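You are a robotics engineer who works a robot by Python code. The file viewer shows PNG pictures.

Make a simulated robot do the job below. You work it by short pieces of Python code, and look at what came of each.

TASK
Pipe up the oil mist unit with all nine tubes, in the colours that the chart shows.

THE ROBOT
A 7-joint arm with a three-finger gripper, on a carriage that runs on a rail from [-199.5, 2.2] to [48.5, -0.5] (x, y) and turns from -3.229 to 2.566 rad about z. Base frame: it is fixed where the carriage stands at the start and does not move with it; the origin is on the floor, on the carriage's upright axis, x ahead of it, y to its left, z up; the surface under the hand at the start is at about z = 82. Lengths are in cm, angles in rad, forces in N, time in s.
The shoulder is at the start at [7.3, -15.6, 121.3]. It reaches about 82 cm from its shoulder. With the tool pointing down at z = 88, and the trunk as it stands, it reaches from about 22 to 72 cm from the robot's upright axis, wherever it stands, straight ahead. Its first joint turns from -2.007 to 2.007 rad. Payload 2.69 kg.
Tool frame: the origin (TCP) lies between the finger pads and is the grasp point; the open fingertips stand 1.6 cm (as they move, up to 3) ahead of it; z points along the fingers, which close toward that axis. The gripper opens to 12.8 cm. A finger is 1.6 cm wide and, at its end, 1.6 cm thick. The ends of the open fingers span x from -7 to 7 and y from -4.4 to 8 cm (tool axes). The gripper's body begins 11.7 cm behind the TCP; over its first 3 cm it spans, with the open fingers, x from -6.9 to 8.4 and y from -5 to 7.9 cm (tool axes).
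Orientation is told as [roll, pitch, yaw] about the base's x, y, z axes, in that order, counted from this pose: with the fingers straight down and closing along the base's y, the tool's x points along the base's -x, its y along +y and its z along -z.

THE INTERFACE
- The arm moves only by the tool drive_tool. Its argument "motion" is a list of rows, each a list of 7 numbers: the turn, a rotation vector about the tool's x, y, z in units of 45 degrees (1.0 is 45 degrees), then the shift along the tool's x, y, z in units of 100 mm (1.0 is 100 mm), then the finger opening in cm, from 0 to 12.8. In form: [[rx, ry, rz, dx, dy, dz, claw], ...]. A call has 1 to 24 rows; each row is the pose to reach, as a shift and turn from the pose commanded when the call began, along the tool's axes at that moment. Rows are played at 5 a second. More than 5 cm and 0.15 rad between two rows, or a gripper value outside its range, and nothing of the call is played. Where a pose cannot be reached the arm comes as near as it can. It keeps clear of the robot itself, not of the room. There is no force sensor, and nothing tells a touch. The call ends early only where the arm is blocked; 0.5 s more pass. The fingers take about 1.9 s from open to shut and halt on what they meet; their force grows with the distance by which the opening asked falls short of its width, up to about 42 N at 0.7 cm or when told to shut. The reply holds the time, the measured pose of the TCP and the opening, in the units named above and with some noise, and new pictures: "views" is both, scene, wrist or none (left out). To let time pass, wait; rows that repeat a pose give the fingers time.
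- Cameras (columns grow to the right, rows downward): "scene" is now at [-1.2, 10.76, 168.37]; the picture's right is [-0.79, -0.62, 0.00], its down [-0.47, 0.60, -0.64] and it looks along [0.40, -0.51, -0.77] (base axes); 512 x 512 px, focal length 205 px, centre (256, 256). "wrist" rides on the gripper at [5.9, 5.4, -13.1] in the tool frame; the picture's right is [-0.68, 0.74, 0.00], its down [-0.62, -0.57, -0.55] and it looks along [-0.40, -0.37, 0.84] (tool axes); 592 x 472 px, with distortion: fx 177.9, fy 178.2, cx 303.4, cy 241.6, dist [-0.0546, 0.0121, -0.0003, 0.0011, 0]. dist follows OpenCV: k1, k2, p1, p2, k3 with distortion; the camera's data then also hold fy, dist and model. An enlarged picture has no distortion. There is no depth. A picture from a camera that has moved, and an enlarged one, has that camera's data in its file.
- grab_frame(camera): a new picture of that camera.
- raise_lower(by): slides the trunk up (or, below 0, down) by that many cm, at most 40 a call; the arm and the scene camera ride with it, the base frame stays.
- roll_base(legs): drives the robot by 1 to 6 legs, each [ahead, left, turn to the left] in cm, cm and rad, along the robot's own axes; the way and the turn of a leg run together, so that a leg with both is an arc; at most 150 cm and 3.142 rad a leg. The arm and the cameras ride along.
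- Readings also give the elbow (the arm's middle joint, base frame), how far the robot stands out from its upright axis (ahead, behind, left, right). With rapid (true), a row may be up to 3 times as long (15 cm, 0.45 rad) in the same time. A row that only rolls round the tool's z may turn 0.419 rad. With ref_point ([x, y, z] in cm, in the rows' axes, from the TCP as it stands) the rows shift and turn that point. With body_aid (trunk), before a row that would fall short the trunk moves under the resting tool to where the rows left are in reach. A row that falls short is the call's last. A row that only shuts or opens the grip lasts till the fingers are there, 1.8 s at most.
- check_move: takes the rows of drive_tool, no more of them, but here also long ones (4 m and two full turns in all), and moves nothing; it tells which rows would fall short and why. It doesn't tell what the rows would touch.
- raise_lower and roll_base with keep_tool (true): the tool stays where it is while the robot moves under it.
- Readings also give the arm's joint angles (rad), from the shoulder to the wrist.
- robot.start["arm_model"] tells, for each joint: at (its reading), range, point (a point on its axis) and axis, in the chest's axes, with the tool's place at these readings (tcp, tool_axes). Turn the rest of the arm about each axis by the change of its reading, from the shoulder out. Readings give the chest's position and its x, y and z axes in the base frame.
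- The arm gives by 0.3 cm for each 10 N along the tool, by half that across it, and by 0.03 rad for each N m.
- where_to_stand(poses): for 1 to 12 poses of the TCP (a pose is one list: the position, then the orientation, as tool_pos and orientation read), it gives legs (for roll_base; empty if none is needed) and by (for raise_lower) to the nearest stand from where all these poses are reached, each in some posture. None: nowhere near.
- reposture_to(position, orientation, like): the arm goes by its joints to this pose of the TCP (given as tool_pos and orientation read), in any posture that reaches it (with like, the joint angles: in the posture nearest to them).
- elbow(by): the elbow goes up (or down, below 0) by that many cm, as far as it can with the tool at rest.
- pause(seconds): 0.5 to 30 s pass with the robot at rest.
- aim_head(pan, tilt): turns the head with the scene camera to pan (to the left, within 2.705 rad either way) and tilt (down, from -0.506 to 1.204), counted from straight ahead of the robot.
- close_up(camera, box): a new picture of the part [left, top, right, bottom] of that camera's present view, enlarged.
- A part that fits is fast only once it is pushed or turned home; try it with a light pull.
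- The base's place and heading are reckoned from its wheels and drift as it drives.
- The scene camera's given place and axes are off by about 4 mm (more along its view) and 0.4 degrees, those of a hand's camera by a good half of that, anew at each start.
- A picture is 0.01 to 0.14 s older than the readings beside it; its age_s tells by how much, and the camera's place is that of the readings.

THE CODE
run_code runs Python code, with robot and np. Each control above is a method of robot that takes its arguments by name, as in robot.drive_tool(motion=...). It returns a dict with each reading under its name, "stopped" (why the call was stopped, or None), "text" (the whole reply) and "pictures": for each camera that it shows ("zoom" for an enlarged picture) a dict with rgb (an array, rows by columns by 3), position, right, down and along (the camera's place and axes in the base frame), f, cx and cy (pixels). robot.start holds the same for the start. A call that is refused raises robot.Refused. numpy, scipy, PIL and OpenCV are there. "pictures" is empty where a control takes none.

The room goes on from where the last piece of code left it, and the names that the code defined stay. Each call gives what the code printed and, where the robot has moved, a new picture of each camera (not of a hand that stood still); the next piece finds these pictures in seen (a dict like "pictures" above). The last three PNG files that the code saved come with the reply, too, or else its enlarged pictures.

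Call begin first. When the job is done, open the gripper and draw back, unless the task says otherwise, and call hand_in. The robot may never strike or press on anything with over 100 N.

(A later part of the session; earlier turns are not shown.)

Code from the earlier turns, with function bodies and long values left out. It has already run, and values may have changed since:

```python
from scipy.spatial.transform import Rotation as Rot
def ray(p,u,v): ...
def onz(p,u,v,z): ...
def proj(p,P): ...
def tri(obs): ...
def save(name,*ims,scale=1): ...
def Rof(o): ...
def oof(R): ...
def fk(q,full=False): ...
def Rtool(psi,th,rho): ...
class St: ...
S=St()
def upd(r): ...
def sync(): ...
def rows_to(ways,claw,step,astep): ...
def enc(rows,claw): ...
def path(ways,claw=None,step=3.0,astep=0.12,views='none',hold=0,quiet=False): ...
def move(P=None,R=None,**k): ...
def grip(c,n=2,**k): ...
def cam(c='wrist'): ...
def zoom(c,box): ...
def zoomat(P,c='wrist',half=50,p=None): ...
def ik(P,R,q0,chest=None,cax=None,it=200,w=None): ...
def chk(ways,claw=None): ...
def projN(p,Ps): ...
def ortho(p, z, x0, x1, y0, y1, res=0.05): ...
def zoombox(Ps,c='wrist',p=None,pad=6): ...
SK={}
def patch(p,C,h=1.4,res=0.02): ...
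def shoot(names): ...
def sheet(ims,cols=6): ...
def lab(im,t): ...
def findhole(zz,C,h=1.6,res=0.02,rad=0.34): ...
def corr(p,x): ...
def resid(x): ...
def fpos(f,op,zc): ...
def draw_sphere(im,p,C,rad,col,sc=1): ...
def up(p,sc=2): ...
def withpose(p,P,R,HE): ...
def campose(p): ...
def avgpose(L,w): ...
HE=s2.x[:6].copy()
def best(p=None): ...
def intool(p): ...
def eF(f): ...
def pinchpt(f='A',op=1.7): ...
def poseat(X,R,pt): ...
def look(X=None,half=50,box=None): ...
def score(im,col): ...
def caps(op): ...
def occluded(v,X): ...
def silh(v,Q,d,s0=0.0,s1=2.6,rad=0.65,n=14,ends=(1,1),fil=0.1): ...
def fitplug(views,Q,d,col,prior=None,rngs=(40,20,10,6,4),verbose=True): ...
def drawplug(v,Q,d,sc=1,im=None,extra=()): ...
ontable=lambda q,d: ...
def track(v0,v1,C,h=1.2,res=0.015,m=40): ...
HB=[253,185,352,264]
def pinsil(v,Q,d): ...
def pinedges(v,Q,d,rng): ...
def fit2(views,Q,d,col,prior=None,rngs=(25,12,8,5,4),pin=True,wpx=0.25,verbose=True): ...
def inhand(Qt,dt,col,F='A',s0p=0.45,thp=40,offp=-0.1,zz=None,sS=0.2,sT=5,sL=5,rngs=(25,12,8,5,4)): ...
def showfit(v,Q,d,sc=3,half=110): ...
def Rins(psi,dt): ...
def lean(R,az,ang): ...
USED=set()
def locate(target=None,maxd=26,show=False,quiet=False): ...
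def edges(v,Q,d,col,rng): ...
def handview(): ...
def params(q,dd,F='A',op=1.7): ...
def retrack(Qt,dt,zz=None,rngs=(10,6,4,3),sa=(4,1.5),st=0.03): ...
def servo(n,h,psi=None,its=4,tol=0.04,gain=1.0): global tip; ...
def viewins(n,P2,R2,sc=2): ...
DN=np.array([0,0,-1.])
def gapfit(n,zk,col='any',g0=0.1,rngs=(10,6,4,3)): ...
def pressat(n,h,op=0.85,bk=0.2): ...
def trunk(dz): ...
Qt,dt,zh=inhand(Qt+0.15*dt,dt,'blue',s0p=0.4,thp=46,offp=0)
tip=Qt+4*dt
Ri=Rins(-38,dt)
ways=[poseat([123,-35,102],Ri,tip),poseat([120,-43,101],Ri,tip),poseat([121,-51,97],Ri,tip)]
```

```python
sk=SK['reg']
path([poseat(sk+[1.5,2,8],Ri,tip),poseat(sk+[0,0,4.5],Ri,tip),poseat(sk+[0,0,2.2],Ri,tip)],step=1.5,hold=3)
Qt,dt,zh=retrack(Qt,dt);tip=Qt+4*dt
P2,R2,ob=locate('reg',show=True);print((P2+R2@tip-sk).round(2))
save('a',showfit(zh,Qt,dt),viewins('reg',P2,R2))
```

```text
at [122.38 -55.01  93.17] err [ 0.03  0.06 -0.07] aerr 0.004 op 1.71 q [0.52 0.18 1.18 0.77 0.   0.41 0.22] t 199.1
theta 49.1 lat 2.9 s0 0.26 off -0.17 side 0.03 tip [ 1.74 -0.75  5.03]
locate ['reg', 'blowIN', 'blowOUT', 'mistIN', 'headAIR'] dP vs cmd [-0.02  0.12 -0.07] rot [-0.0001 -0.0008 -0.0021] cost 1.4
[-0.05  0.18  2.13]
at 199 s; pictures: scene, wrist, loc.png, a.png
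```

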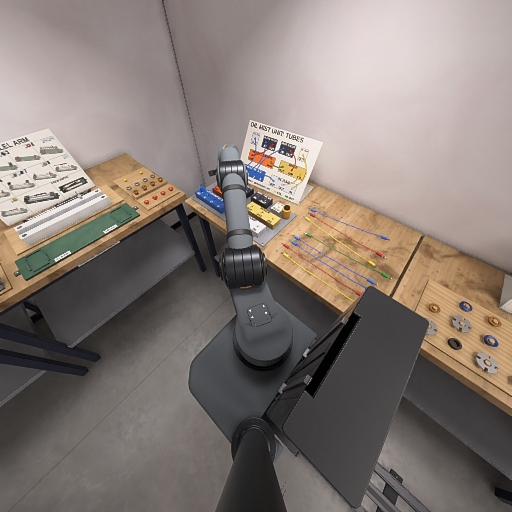

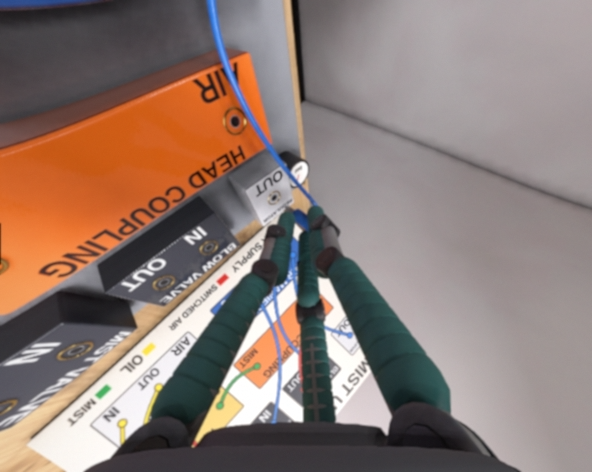

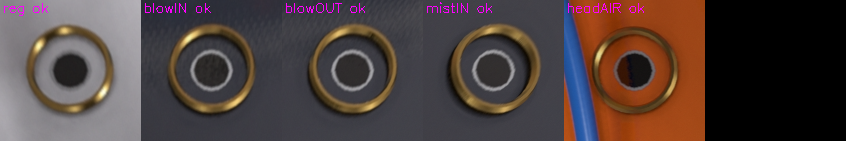

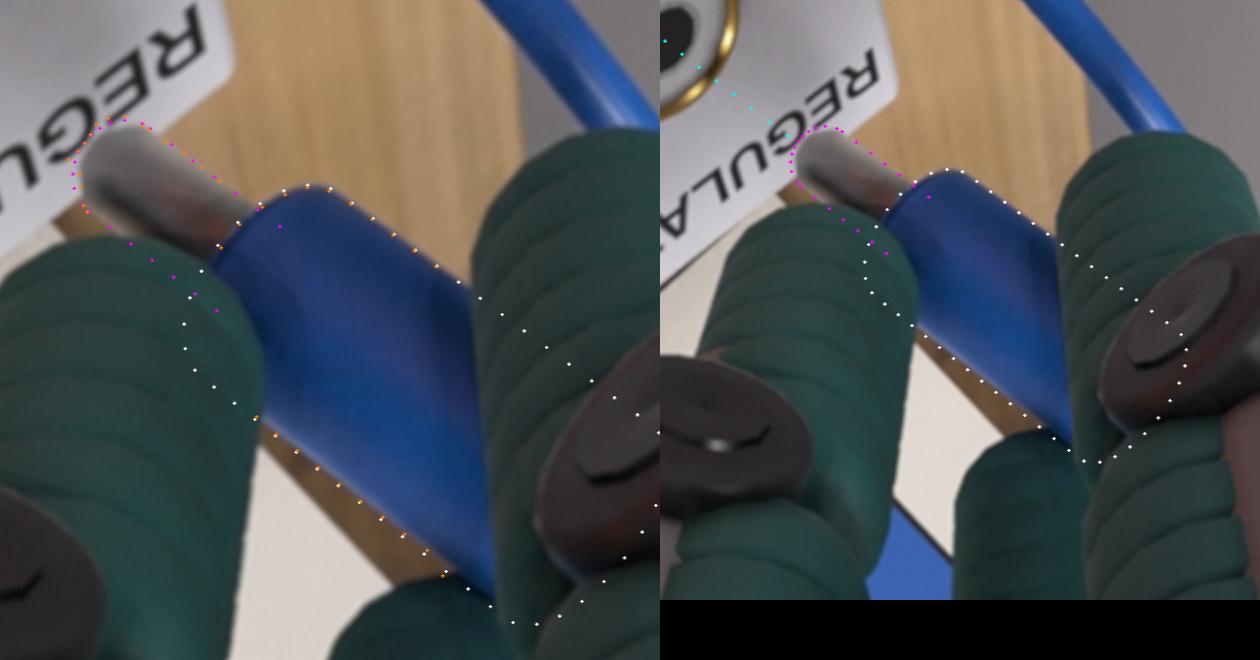

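```python
def radial(n):
    r_=np.r_[SK[n][:2]-S.chest[:2],0];return r_/np.linalg.norm(r_)
def align(n,rt=True):
    global Qt,dt,tip
    servo(n,1.0,its=3,tol=0.08,gain=0.9)
    if rt:
        Qt,dt,zh=retrack(Qt,dt,rngs=(5,3,3));tip=Qt+4*dt
    return servo(n,0.5,its=5,tol=0.045,gain=0.85)
def push(n,maxgive=0.55,maxdepth=1.5,show=True):
    sk=SK[n];P2,R2,ob=locate(n,quiet=True);t0=P2+R2@tip-sk;c0=S.cP.copy();USED.add(n);e0=S.P-S.cP;ims=[]
    for i in range(9):
        move(S.cP+[0,0,-0.3],step=0.3,hold=2,quiet=True)
        P2,R2,ob=locate(None,quiet=True);t=P2+R2@tip-sk;want=t0[2]+S.cP[2]-c0[2];gv=(S.P-S.cP-e0)[2]
        print('  tip',t.round(2),'want %.2f give %.2f'%(want,gv),S.op,len(ob));ims.append(viewins(n,P2,R2)[:450,:450])
        if max(gv,t[2]-want)>maxgive or t[2]<-maxdepth: break
    save('push',sheet(ims,4))
    return t[2],want
P2,R2=align('reg');save('a',viewins('reg',P2,R2))
dep,want=push('reg')
```

```text
err [-0.05  0.18  1.13] axis [-0.6  1. ] ['reg', 'blowIN', 'blowOUT', 'mistIN', 'headAIR']
  err [-0.02 -0.07  0.07] axis [0.  0.1] ['reg', 'blowIN', 'blowOUT', 'mistIN', 'headAIR']
theta 48.3 lat 2.6 s0 0.27 off -0.18 side 0.03 tip [ 1.7  -0.75  5.06]
  err [ 0.01 -0.12  0.58] axis [ 0.5 -0.6] ['reg', 'blowIN', 'blowOUT', 'mistIN', 'headAIR']
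  err [-0.04 -0.07  0.1 ] axis [ 0.5 -0.6] ['reg', 'blowIN', 'blowOUT', 'mistIN', 'headAIR']
  err [ 0.02 -0.01 -0.02] axis [ 0.5 -0.6] ['reg', 'blowIN', 'blowOUT', 'mistIN', 'headAIR']
  tip [ 0.03 -0.01  0.12] want 0.18 give 0.11 1.71 4
  tip [-0.06  0.07 -0.11] want -0.12 give 0.09 1.71 4
  tip [-0.03  0.04 -0.35] want -0.42 give 0.08 1.71 4
  tip [-0.03  0.05 -0.46] want -0.72 give 0.24 1.71 4
  tip [-0.02  0.03 -0.8 ] want -1.02 give 0.37 1.71 4
  tip [ 0.    0.02 -0.88] want -1.32 give 0.46 1.71 4
  tip [ 0.09 -0.03 -0.98] want -1.62 give 0.64 1.71 4
at 207 s; pictures: scene, wrist, a.png, push.png
```

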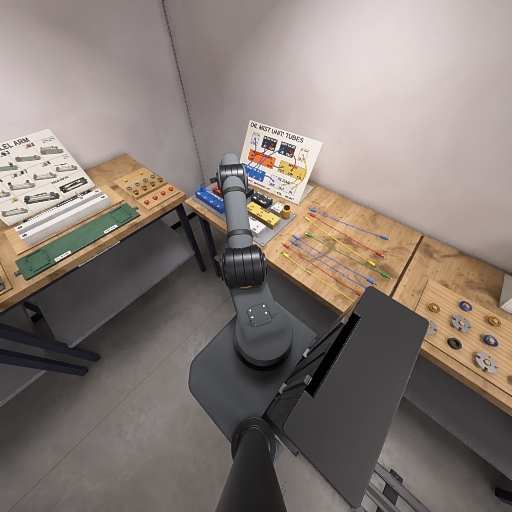

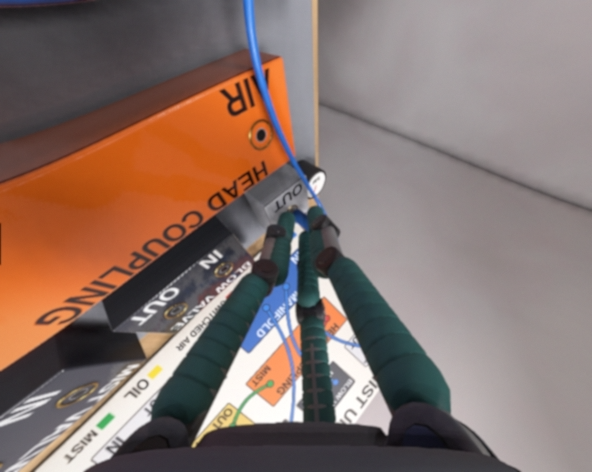

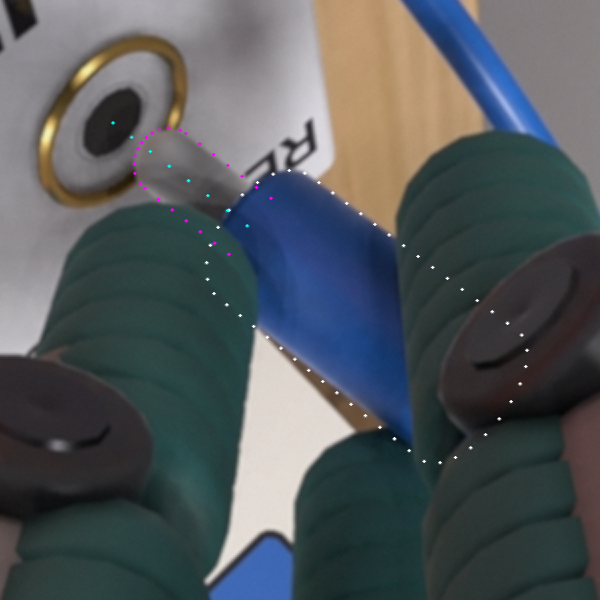

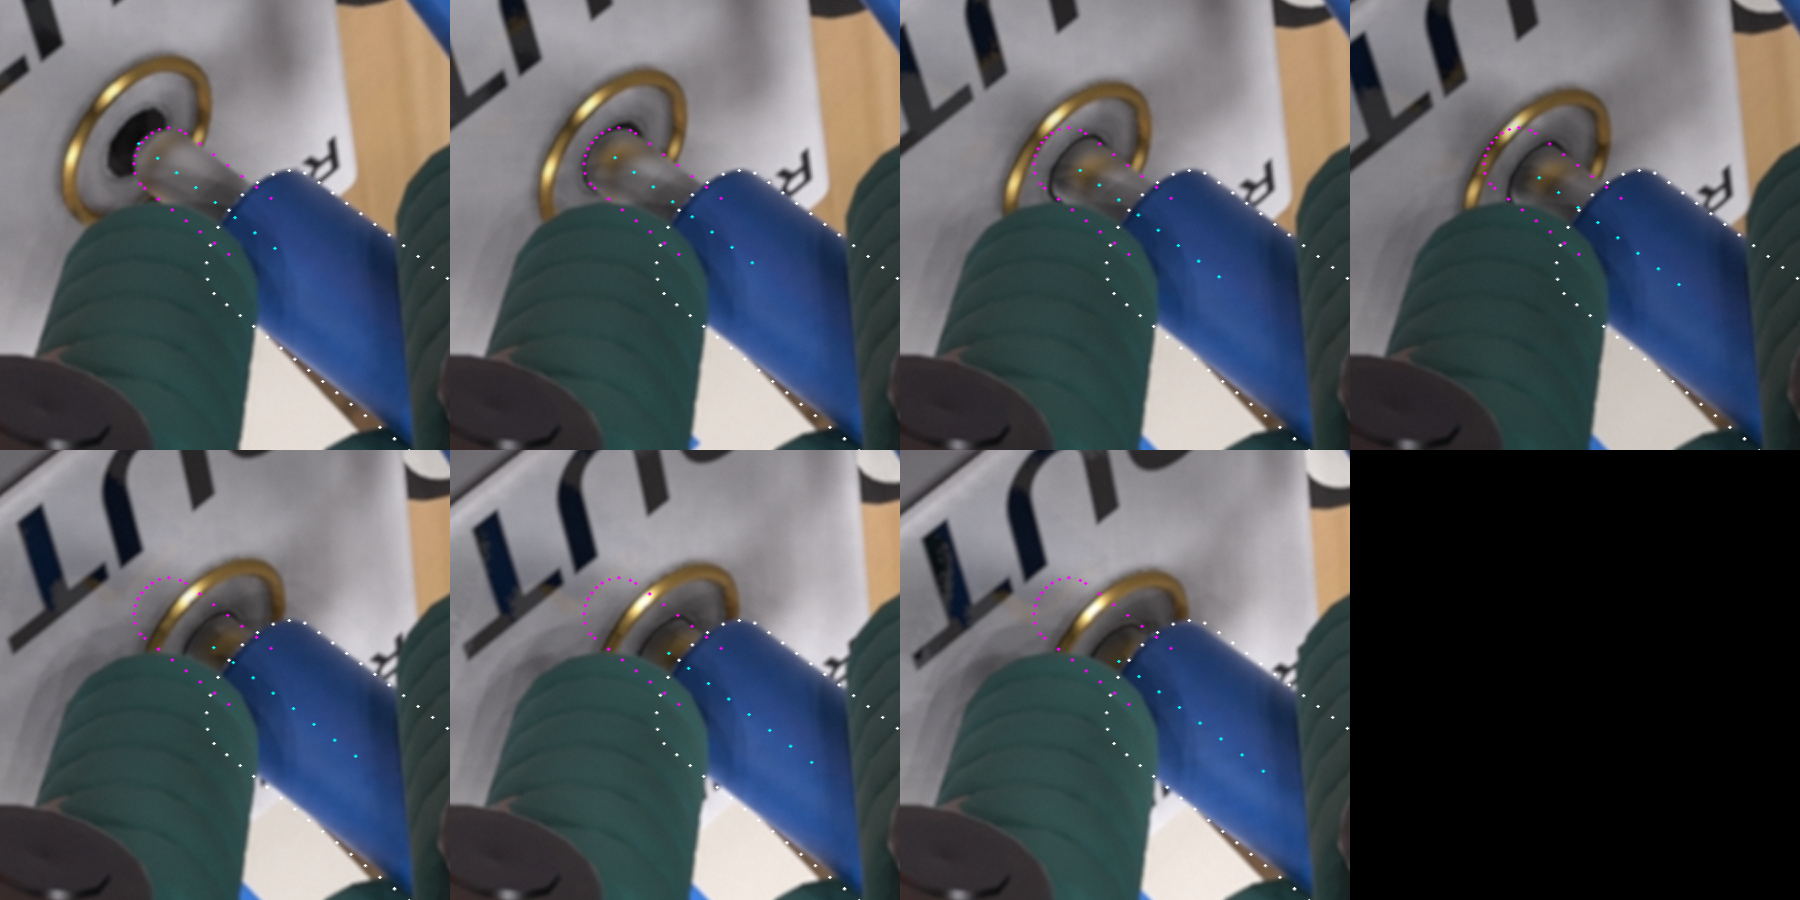

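```python
def backdir(): return -np.r_[S.cR[:2,2],0]/np.linalg.norm(S.cR[:2,2])
def letgo(give):
    move(S.cP+[0,0,max(give-0.1,0)],step=0.3,hold=1,quiet=True)
    grip(2.1,4,quiet=True);move(S.cP+[0,0,0.4],step=0.3,quiet=True);grip(2.7,3,quiet=True)
def seat(n,gap,maxgive=1.35,F='A'):
    sk=SK[n];back=backdir();th=np.arccos(-S.cR[2,2]);bk=max(0.1,1.52-1.84*np.cos(th));pp=pinchpt(F,0.85);rad=radial(n)
    goal=sk+[0,0,3.26+gap+0.45]+bk*back
    for i in range(3):
        P2,R2,ob=locate(None,quiet=True);e=P2+R2@pp-goal
        if i and np.linalg.norm(e[:2])<0.08 and abs(e[2])<0.15: break
        if i<2: move(S.cP-e,step=0.7,hold=2,quiet=True)
    print('  press start err',e.round(2),len(ob))
    grip(0.85,3,quiet=True);P2,R2,ob=locate(None,quiet=True);h0=(P2+R2@pp-sk)[2];c0=S.cP.copy();e0=S.P-S.cP;ims=[];gv=0;home=0
    for i in range(14):
        move(S.cP+[0,0,-0.25]-(0.07*rad if gv>0.15 else 0),step=0.3,hold=2,quiet=True)
        P2,R2,ob=locate(None,quiet=True);t=P2+R2@pp-sk;gv=0.5*(S.P-S.cP-e0)[2]+0.5*(t[2]-(h0+S.cP[2]-c0[2]))
        print('  pinch',t.round(2),'give %.2f'%gv,S.op,len(ob));ims.append(up(zoom('wrist',HB),2)[130:580,300:750])
        if (t[2]<3.03 and gv>0.8) or gv>maxgive or t[2]<2.6: break
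    save('seat',sheet(ims[-8:],4))
    move(np.r_[c0[:2],S.cP[2]+gv+0.5],step=0.6,quiet=True);grip(3.0,3,quiet=True)
    move(S.cP+[0,0,1.0]+1.0*back,step=0.7,hold=3,quiet=True)
    P2,R2,ob=locate(None,quiet=True)
    zk=withpose(zoom('wrist',[235,165,334,244]),P2,R2,HE);zk.update(P=P2,R=R2,op=S.op);q,dd=gapfit(n,zk,g0=-0.1);save('gap',showfit(zk,q,dd))
letgo(0.64);seat('reg',1.4+dep)
```

```text
press start err [-0.04  0.01 -0.03] 4
  pinch [-0.21  0.26  3.94] give 0.04 0.95 4
  pinch [-0.23  0.25  3.68] give 0.11 0.95 4
  pinch [-0.23  0.26  3.45] give 0.10 0.95 4
  pinch [-0.29  0.23  3.37] give 0.28 0.95 4
  pinch [-0.4   0.17  3.18] give 0.26 0.86 4
  pinch [-0.46  0.32  2.96] give 0.32 0.86 4
  pinch [-0.45  0.33  2.91] give 0.52 0.91 4
  pinch [-0.61  0.43  2.33] give 0.22 0.91 4
reg gap -0.10 tilt [-0.3  0.3]
at 224 s; pictures: scene, wrist, seat.png, gap.png
```

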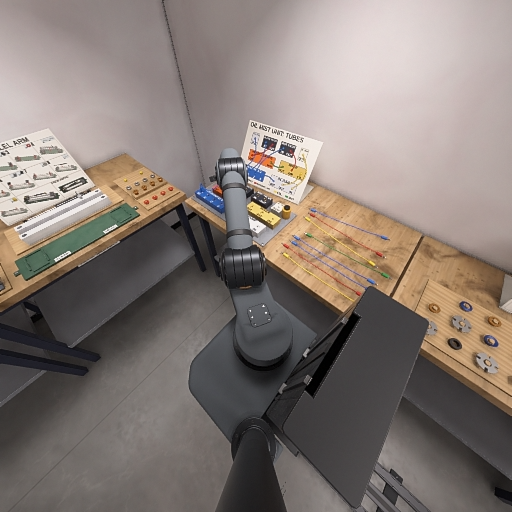

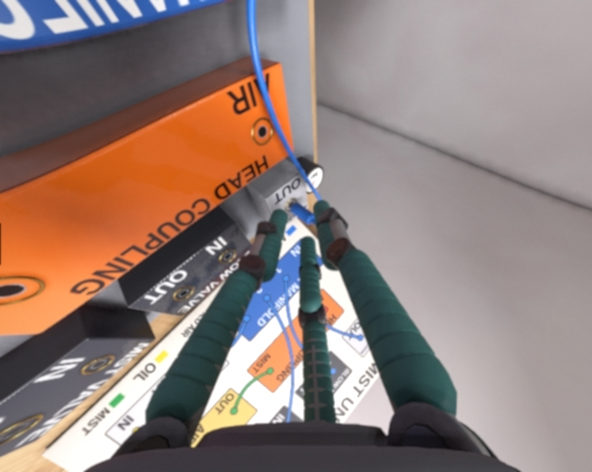

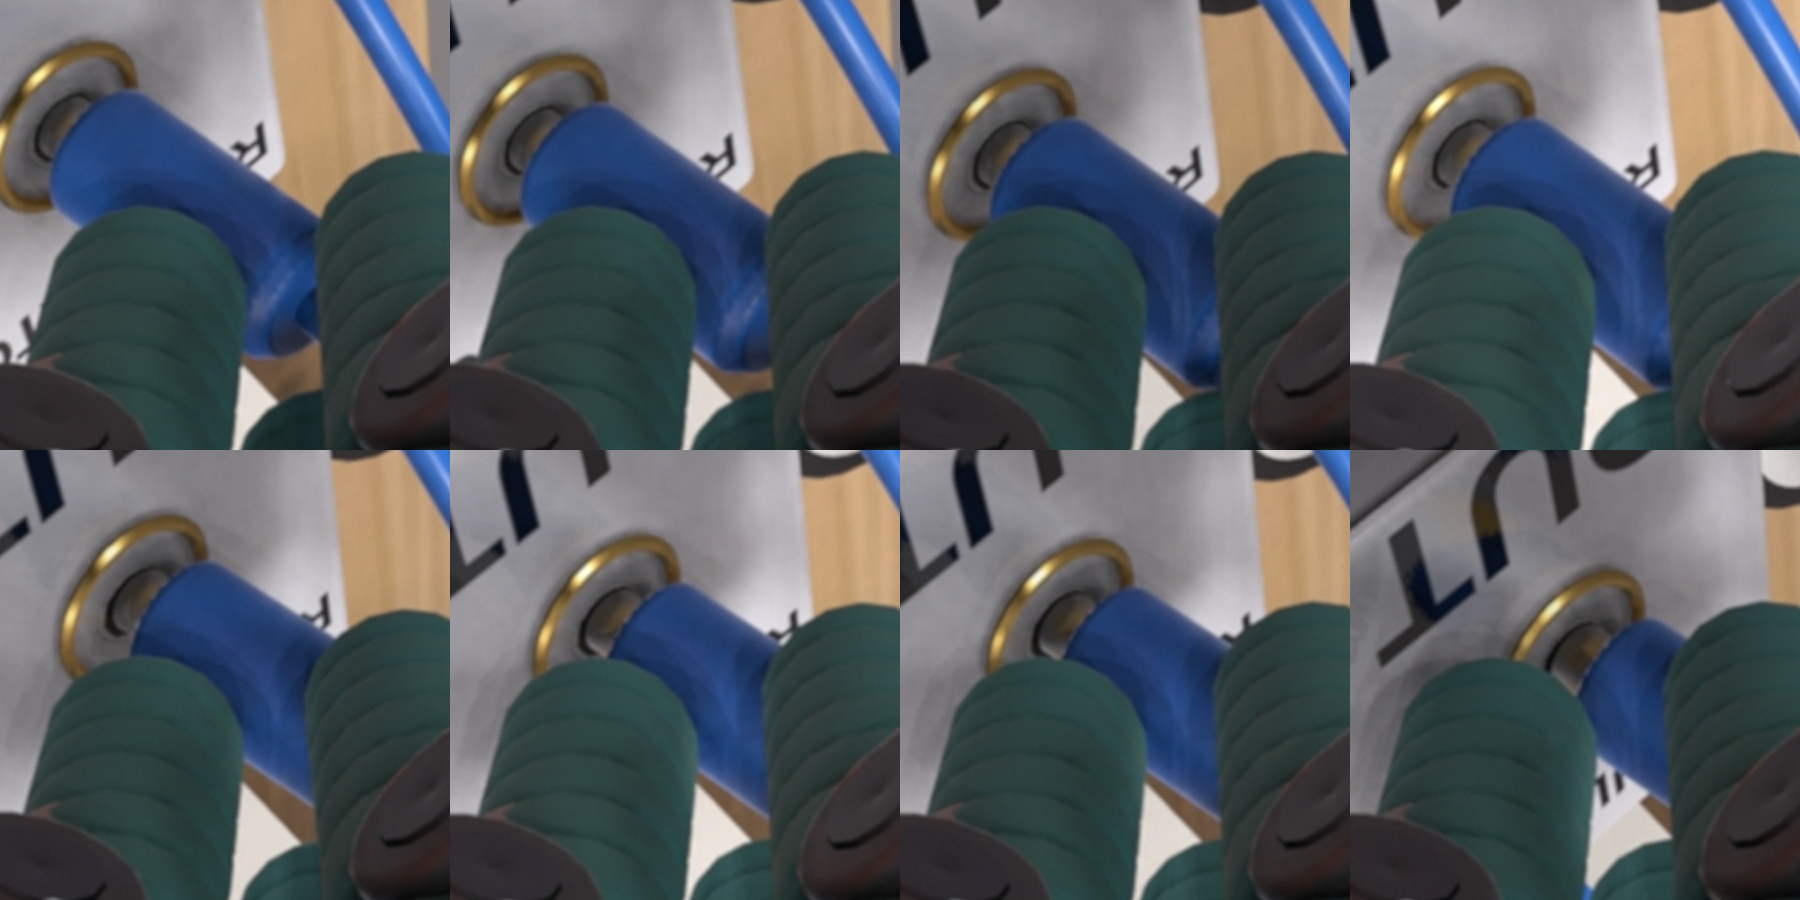

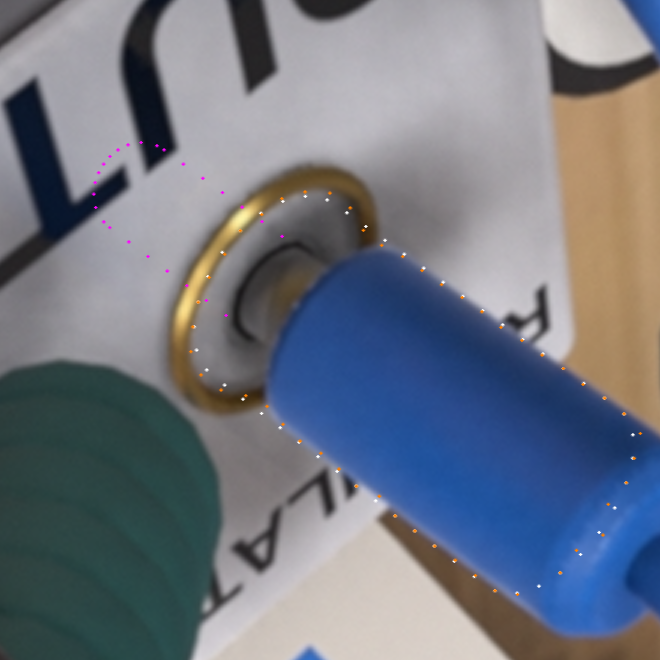

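```python
P2,R2,ob=locate(None)
zk=withpose(zoom('wrist',[245,170,344,249]),P2,R2,HE);zk.update(P=P2,R=R2,op=S.op)
q,dd=gapfit('reg',zk,'blue',g0=0.4,rngs=(30,15,8,5,4));save('a',showfit(zk,q,dd,half=130))
for th in [44,45,46,47]:
    R=Rtool(-38,th,150);P,_=poseat(SK['reg']+[0,0,3],R,pinchpt('A',1.0));qq,e=ik(P,R,S.q);print(th,qq.round(2),round(e,2),chk([(P,R)]))
```

```text
locate ['blowIN', 'blowOUT', 'mistIN', 'headAIR'] dP vs cmd [-0.1  -0.09 -0.12] rot [ 0.0003 -0.0023 -0.0038] cost 1.8
reg gap 0.52 tilt [-0.4 -0.2]
44 [ 0.65  0.02  1.42  0.29 -0.18  0.77  0.3 ] 0.01 every row is in reach
45 [ 0.57  0.12  1.34  0.48 -0.1   0.62  0.29] 0.01 every row is in reach
46 [ 0.54  0.16  1.31  0.57 -0.05  0.53  0.28] 0.01 every row is in reach
47 [ 0.52  0.18  1.29  0.64 -0.01  0.46  0.27] 0.01 every row is in reach
at 224 s; pictures: scene, wrist, a.png
```

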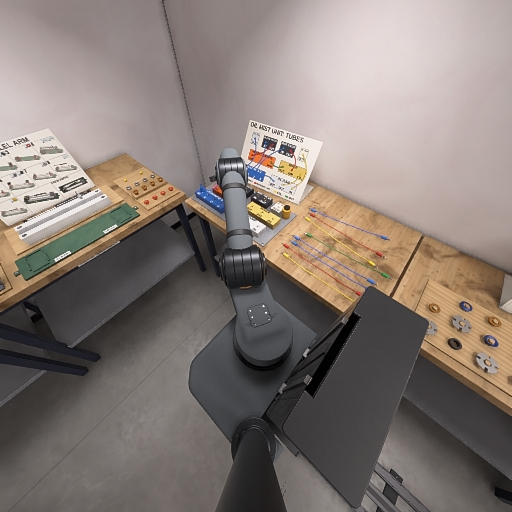

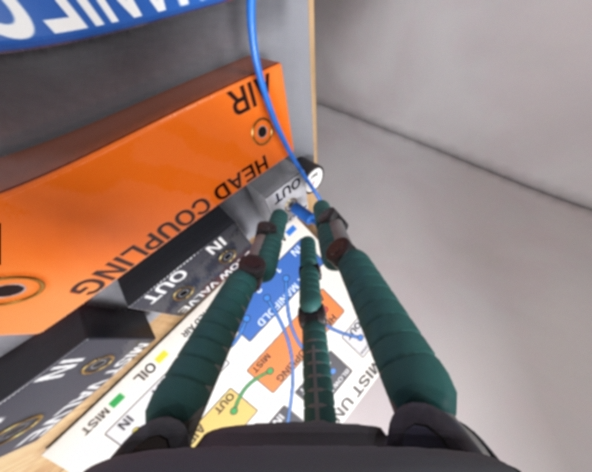

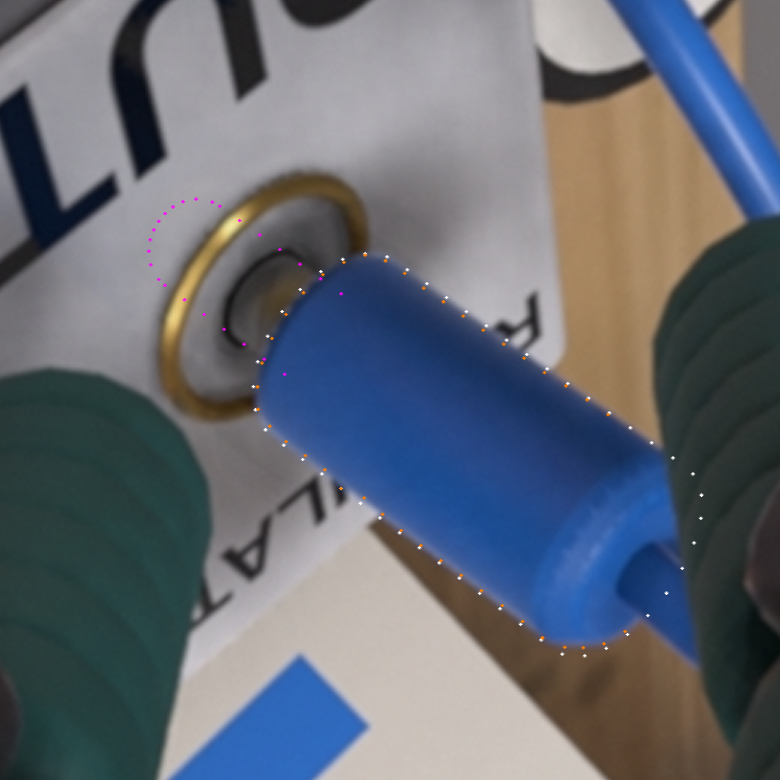

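```python
def seat(n,gap,col,th=None,op=0.9,bk=0.03,maxgive=1.35,comp=0.03,F='A'):
    sk=SK[n];back=backdir();pp=pinchpt(F,op);rad=radial(n)
    goal=sk+[0,0,3.26+gap+0.4]+bk*back
    Rn=S.cR if th is None else Rtool(np.degrees(np.arctan2(-back[1],-back[0])),th,150)
    for i in range(4):
        P2,R2,ob=locate(None,quiet=True);e=P2+R2@pp-goal
        if i and np.linalg.norm(e[:2])<0.07 and abs(e[2])<0.15: break
        if i<3: move(S.cP+S.cR@pp-Rn@pp-e*(1 if i==0 else 0.85),Rn,step=0.7,hold=2,quiet=True)
    print('  press start err',e.round(2),len(ob))
    grip(op,3,quiet=True);P2,R2,ob=locate(None,quiet=True);h0=(P2+R2@pp-sk)[2];c0=S.cP.copy();e0=S.P-S.cP;ims=[];gv=0
    for i in range(14):
        move(S.cP+[0,0,-0.25]-(comp*rad if gv>0.3 else 0),step=0.3,hold=2,quiet=True)
        P2,R2,ob=locate(None,quiet=True);t=P2+R2@pp-sk;gv=0.5*(S.P-S.cP-e0)[2]+0.5*(t[2]-(h0+S.cP[2]-c0[2]))
        print('  pinch bk %.2f side %.2f h %.2f give %.2f'%(t@back,t@np.cross(back,DN),t[2],gv),S.op,len(ob));ims.append(up(zoom('wrist',HB),2)[130:580,300:750])
        if (t[2]<2.98 and gv>0.85) or gv>maxgive or t[2]<2.6 or t@back>0.45: break
    save('seat',sheet(ims[-8:],4))
    move(np.r_[c0[:2],S.cP[2]+gv+0.5],step=0.6,quiet=True);grip(3.0,3,quiet=True)
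    move(S.cP+[0,0,1.2]+1.0*back,step=0.7,hold=3,quiet=True)
    return checkgap(n,col)
def checkgap(n,col,g0=0.0):
    P2,R2,ob=locate(None,quiet=True);pw=withpose(cam(),P2,R2,HE)
    zk=withpose(zoomat(SK[n]+[0,0,1],p=pw),P2,R2,HE);zk.update(P=P2,R=R2,op=S.op)
    q,dd=gapfit(n,zk,col,g0=g0,rngs=(25,12,8,5,4) if col!='any' else (10,6,4,3));save('gap',showfit(zk,q,dd));return zk
seat('reg',0.52,'blue',th=45.5);
```

```text
press start err [-0.03 -0.01  0.02] 4
  pinch bk 0.03 side -0.01 h 3.92 give -0.09 0.84 4
  pinch bk 0.01 side -0.06 h 3.80 give 0.03 0.81 4
  pinch bk -0.03 side -0.07 h 3.62 give 0.14 0.84 4
  pinch bk -0.06 side -0.03 h 3.56 give 0.34 0.84 4
  pinch bk -0.11 side 0.02 h 3.52 give 0.53 0.84 4
  pinch bk -0.05 side 0.03 h 3.46 give 0.66 0.87 4
  pinch bk -0.10 side 0.04 h 3.43 give 0.88 0.87 4
  pinch bk -0.08 side -0.00 h 3.39 give 1.14 0.87 4
  pinch bk -0.05 side 0.07 h 3.29 give 1.30 0.87 4
  pinch bk -0.03 side 0.11 h 2.97 give 1.22 0.87 4
reg gap -0.04 tilt [-0.4 -0.4]
at 239 s; pictures: scene, wrist, seat.png, gap.png
```

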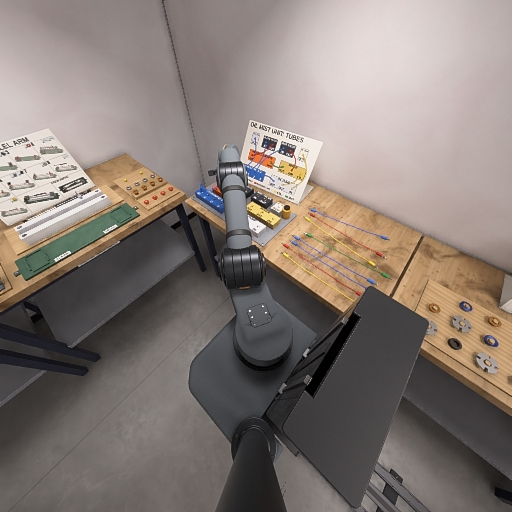

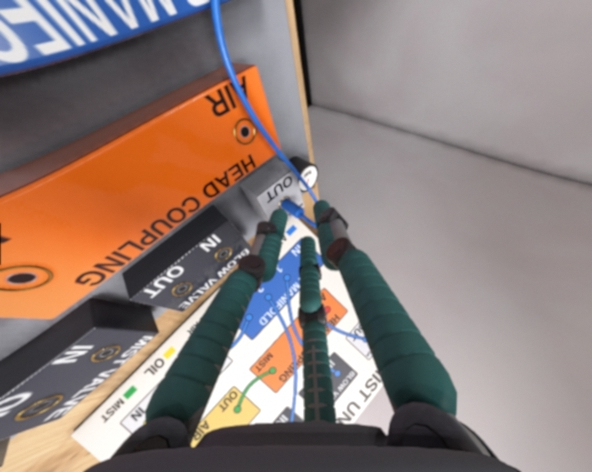

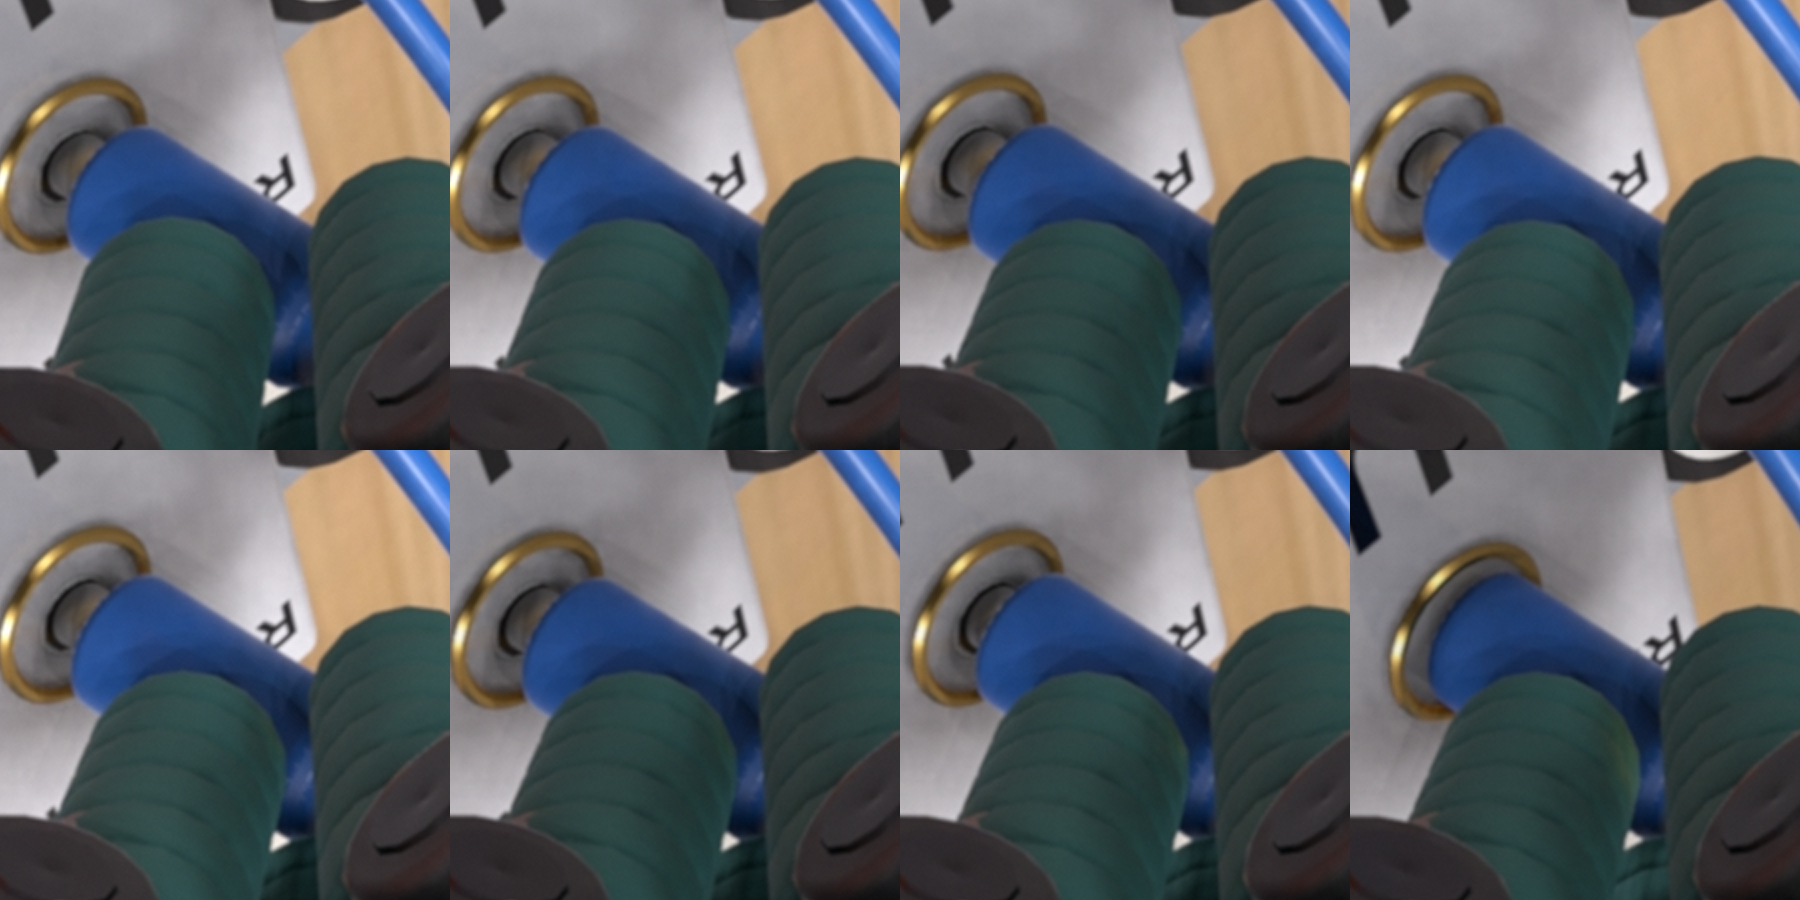

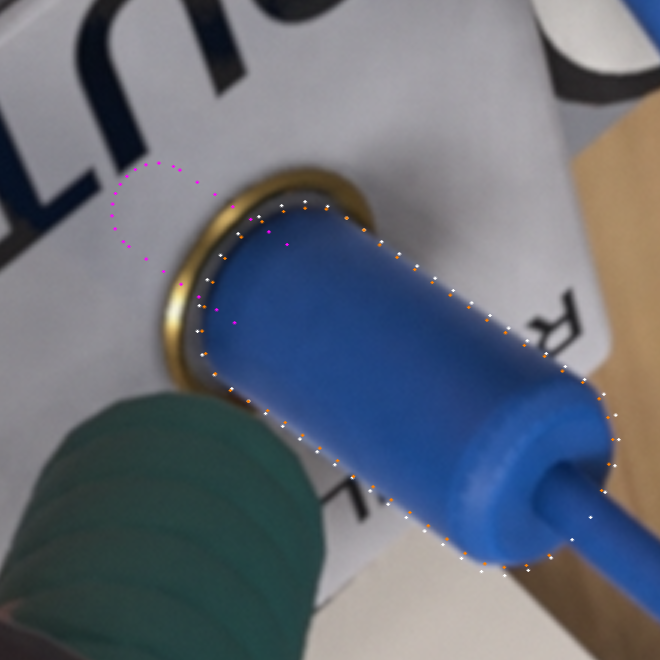

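```python
def seat(n,gap,col,th=None,op=0.9,bk=0.03,maxgive=1.6,comp=0.04,F='A',mingive=1.0):
    sk=SK[n];back=backdir();pp=pinchpt(F,op);rad=radial(n)
    goal=sk+[0,0,3.26+gap+0.35]+bk*back
    Rn=S.cR if th is None else Rtool(np.degrees(np.arctan2(-back[1],-back[0])),th,150)
    for i in range(4):
        P2,R2,ob=locate(None,quiet=True);e=P2+R2@pp-goal
        if i and np.linalg.norm(e[:2])<0.07 and abs(e[2])<0.15: break
        if i<3: move(S.cP+S.cR@pp-Rn@pp-e*(1 if i==0 else 0.85),Rn,step=0.7,hold=2,quiet=True)
    print('  press start err',e.round(2),len(ob))
    grip(op,3,quiet=True);P2,R2,ob=locate(None,quiet=True);h0=(P2+R2@pp-sk)[2];c0=S.cP.copy();e0=S.P-S.cP;ims=[];gv=0;hp=9;gp=0
    for i in range(16):
        move(S.cP+[0,0,-0.25]-(comp*rad if gv>0.3 else 0),step=0.3,hold=2,quiet=True)
        P2,R2,ob=locate(None,quiet=True);t=P2+R2@pp-sk;gv=0.5*(S.P-S.cP-e0)[2]+0.5*(t[2]-(h0+S.cP[2]-c0[2]))
        print('  pinch bk %.2f side %.2f h %.2f give %.2f'%(t@back,t@np.cross(back,DN),t[2],gv),S.op,len(ob));ims.append(up(zoom('wrist',HB),2)[130:580,300:750])
        if (t[2]<3.05 and gv>mingive and hp-t[2]<0.12) or gv>maxgive or t[2]<2.5 or t@back>0.45: break
        hp=t[2]
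    save('seat',sheet(ims[-4:],4))
    move(np.r_[c0[:2],S.cP[2]+gv+0.5],step=0.6,quiet=True);grip(3.0,3,quiet=True)
    move(S.cP+[0,0,1.2]+1.0*back,step=0.7,hold=3,quiet=True)
    return checkgap(n,col)
seat('reg',-0.04,'blue',mingive=1.35);
```

```text
press start err [0.07 0.03 0.09] 4
  pinch bk 0.00 side -0.00 h 3.50 give 0.04 0.84 4
  pinch bk 0.03 side 0.01 h 3.24 give 0.08 0.84 4
  pinch bk 0.01 side 0.03 h 3.05 give 0.12 0.91 4
  pinch bk -0.02 side 0.03 h 3.04 give 0.35 0.91 4
  pinch bk -0.03 side 0.04 h 3.00 give 0.56 0.91 4
  pinch bk -0.01 side 0.04 h 2.96 give 0.76 0.91 4
  pinch bk -0.01 side 0.04 h 2.94 give 0.99 0.91 4
  pinch bk 0.03 side 0.04 h 2.92 give 1.22 0.92 4
STOP t: 249.6
tool_pos: [122.67, -55.03, 90.6]
orientation: [0.496, -0.691, -1.372]
opening: 0.92
joint angles: [0.518, 0.187, 1.299, 0.635, -0.021, 0.449, 0.288]
elbow: [89.41, -27.36, 114.23]
joints allow a turn about the tool's z of: [2.793, -3.491]
trunk travel left (down, up): [-71.6, 27.4]
robot x, y, heading: [48.15, -0.63, -0.012]
stands out: [78.4, 268.8, 23.6, 56.6]
chest position: [47.92, -0.22, 109.84]
chest axes: [[0.9999, -0.0132, 0.0027], [0.0132, 0.9999, -0.0018], [-0.0027, 0.0018, 1.0]]
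head pan, tilt: [-0.85, 0.949] 1.5797456187715018 0.03208021098100237
Traceback (most recent call last):
  File "code60", line 22, in <module>
    seat('reg',-0.04,'blue',mingive=1.35);
    ~~~~^^^^^^^^^^^^^^^^^^^^^^^^^^^^^^^^^
  File "code60", line 13, in seat
    move(S.cP+[0,0,-0.25]-(comp*rad if gv>0.3 else 0),step=0.3,hold=2,quiet=True)
    ~~~~^^^^^^^^^^^^^^^^^^^^^^^^^^^^^^^^^^^^^^^^^^^^^^^^^^^^^^^^^^^^^^^^^^^^^^^^^
  File "code8", line 48, in move
    return path([(S.cP if P is None else P,S.cR if R is None else R)],**k)
  File "code8", line 44, in path
    print('STOP',r['text'],e,ea);sync();raise RuntimeError('stopped')
                                        ^^^^^^^^^^^^^^^^^^^^^^^^^^^^^
RuntimeError: stopped
at 250 s; pictures: scene, wrist, 960_zoom.png, 961_zoom.png, 962_zoom.png
```

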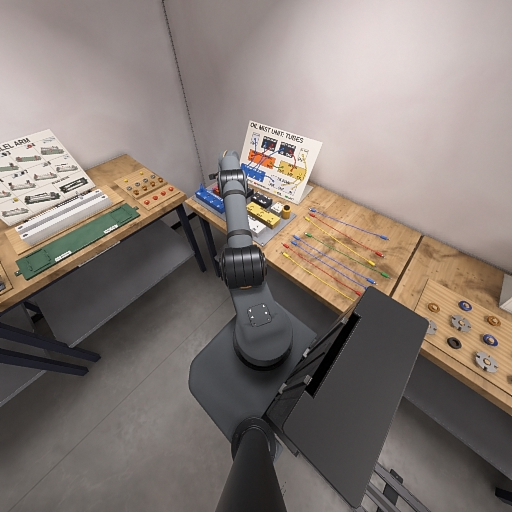

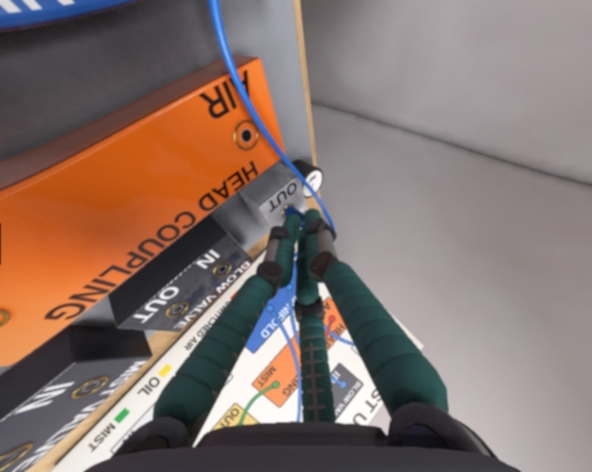

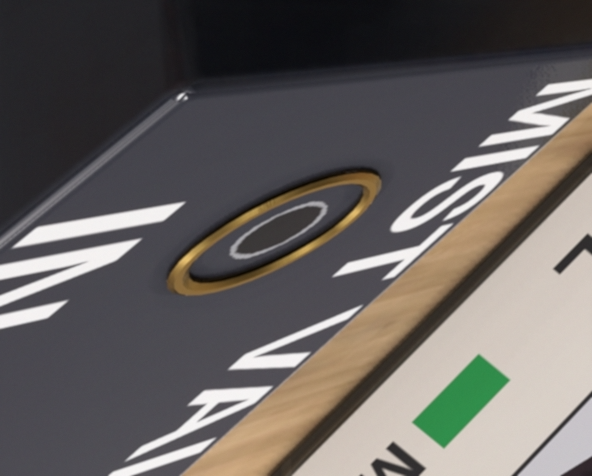

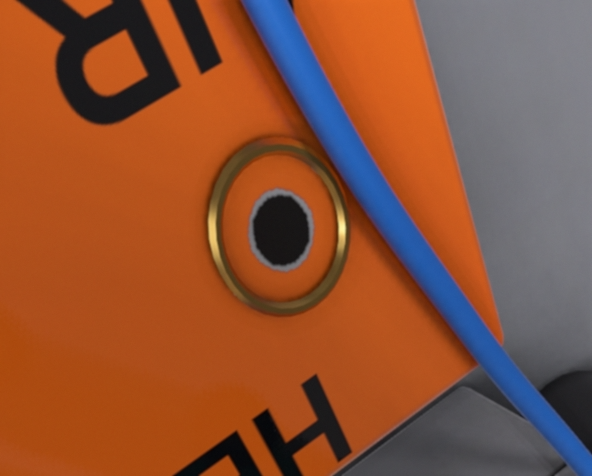

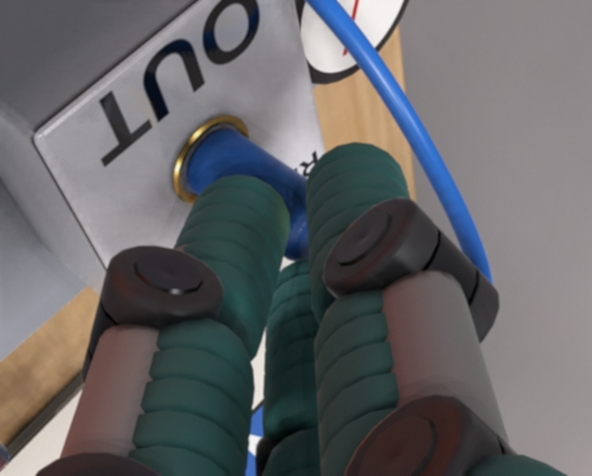

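```python
def path(ways,claw=None,step=3.0,astep=0.12,views='none',hold=0,quiet=False):
    if claw is not None: S.claw=claw
    rows=rows_to(ways,S.claw,step,astep); rows+= [rows[-1]]*hold
    while rows:
        ch=rows[:24];k=1
        while k<len(ch) and np.linalg.norm(Rot.from_matrix(S.cR.T@ch[k][1]).as_rotvec())<2.6: k+=1
        ch=ch[:k]; rows=rows[k:]
        r=upd(robot.drive_tool(motion=enc(ch,S.claw)))
        S.cP,S.cR=ch[-1][0].copy(),ch[-1][1].copy()
        e=np.linalg.norm(S.P-S.cP);ea=np.linalg.norm(Rot.from_matrix(S.R.T@S.cR).as_rotvec())
        if r['stopped'] or e>2.2 or ea>0.1:
            print('STOP',r['text'],e,ea);sync();raise RuntimeError('stopped')
    if not quiet: print('at',S.P.round(2),'err',(S.P-S.cP).round(2),'aerr %.3f'%ea,'op',S.op,'q',S.q.round(2),'t',r['t'])
    return r
def resync():
    L=[]
    for i in range(4):
        dz=0.3*(-1)**i
        r=upd(robot.drive_tool(motion=[[0,0,0,*map(float,S.R.T@[0,0,dz]/10),float(S.claw)]]*3));off=np.array([0,0,0.3 if i%2==0 else 0])
        L+=[(S.P-off,S.R)];c=campose(cam());L+=[(c[0]-off,c[1])]
    S.cP,S.cR=avgpose(L,[1]*len(L));print('resync',S.cP.round(2))
rows=[[0,0,0,*map(float,S.R.T@(np.array([0,0,h])+0.1*h*radial('reg'))/10),0.9] for h in (0.7,1.4,2.1,2.1)]
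upd(robot.drive_tool(motion=rows));sync();grip(3.0,3)
move(S.cP+[0,0,1.2]+1.0*backdir(),step=0.7,hold=3)
resync();checkgap('reg','blue');
```

```text
at [122.76 -55.25  91.17] err [0.09 0.14 0.15] aerr 0.004 op 2.96 q [ 0.56  0.14  1.32  0.53 -0.08  0.58  0.29] t 251.9
at [122.09 -54.74  92.27] err [0.21 0.04 0.05] aerr 0.004 op 2.96 q [ 0.51  0.2   1.22  0.7  -0.03  0.5   0.27] t 253.2
resync [122.06 -54.67  92.28]
reg gap -0.05 tilt [-0.5 -0.4]
at 256 s; pictures: scene, wrist, gap.png
```

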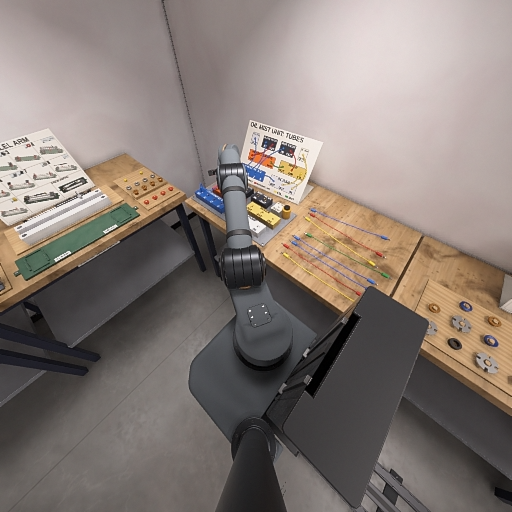

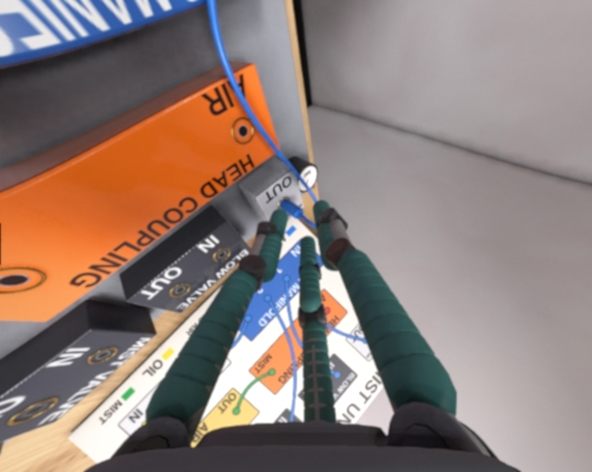

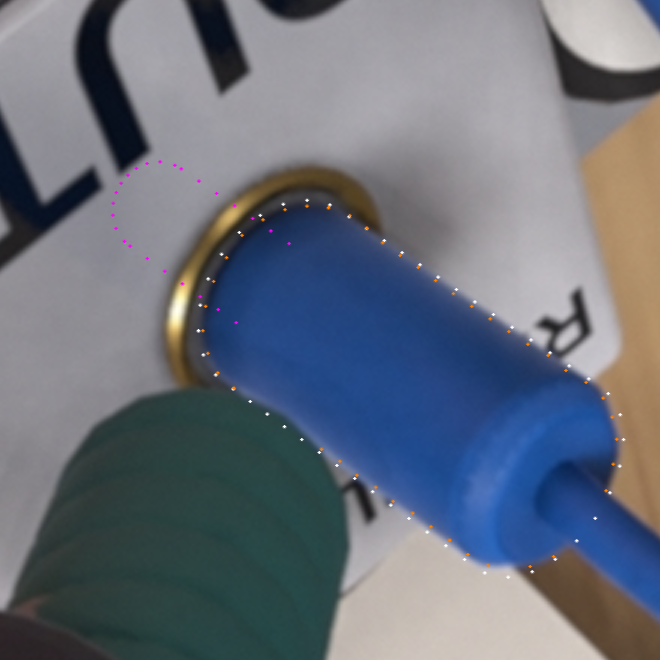

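```python
path([(S.cP-7*S.cR[:,2],S.cR),([112,-44,104],Rtool(-35,45,120)),([114,-44,104],Rtool(-35,45,42))],step=2,hold=2,claw=3.0)
grip(10,2)
def overview(name='ov',x0=78,x1=136,y0=-68,y1=-28,z=86.2):
    p=cam();P,R=best(p);pw=withpose(p,P,R,HE)
    zz=withpose(zoombox([[x,y,z] for x in (max(x0,P[0]-20),min(x1,P[0]+20)) for y in (-62,-33)],p=pw,pad=0),P,R,HE)
    save(name,ortho(zz,z,x0,x1,y0,y1));return zz
overview();
```

```text
at [114.01 -43.89 104.  ] err [0.01 0.11 0.  ] aerr 0.004 op 2.96 q [0.09 0.72 0.6  1.46 0.36 0.4  1.72] t 261.0
at [113.96 -43.93 103.99] err [-0.04  0.07 -0.01] aerr 0.002 op 9.99 q [0.09 0.72 0.6  1.46 0.36 0.4  1.72] t 262.3
at 262 s; pictures: scene, wrist, ov.png
```

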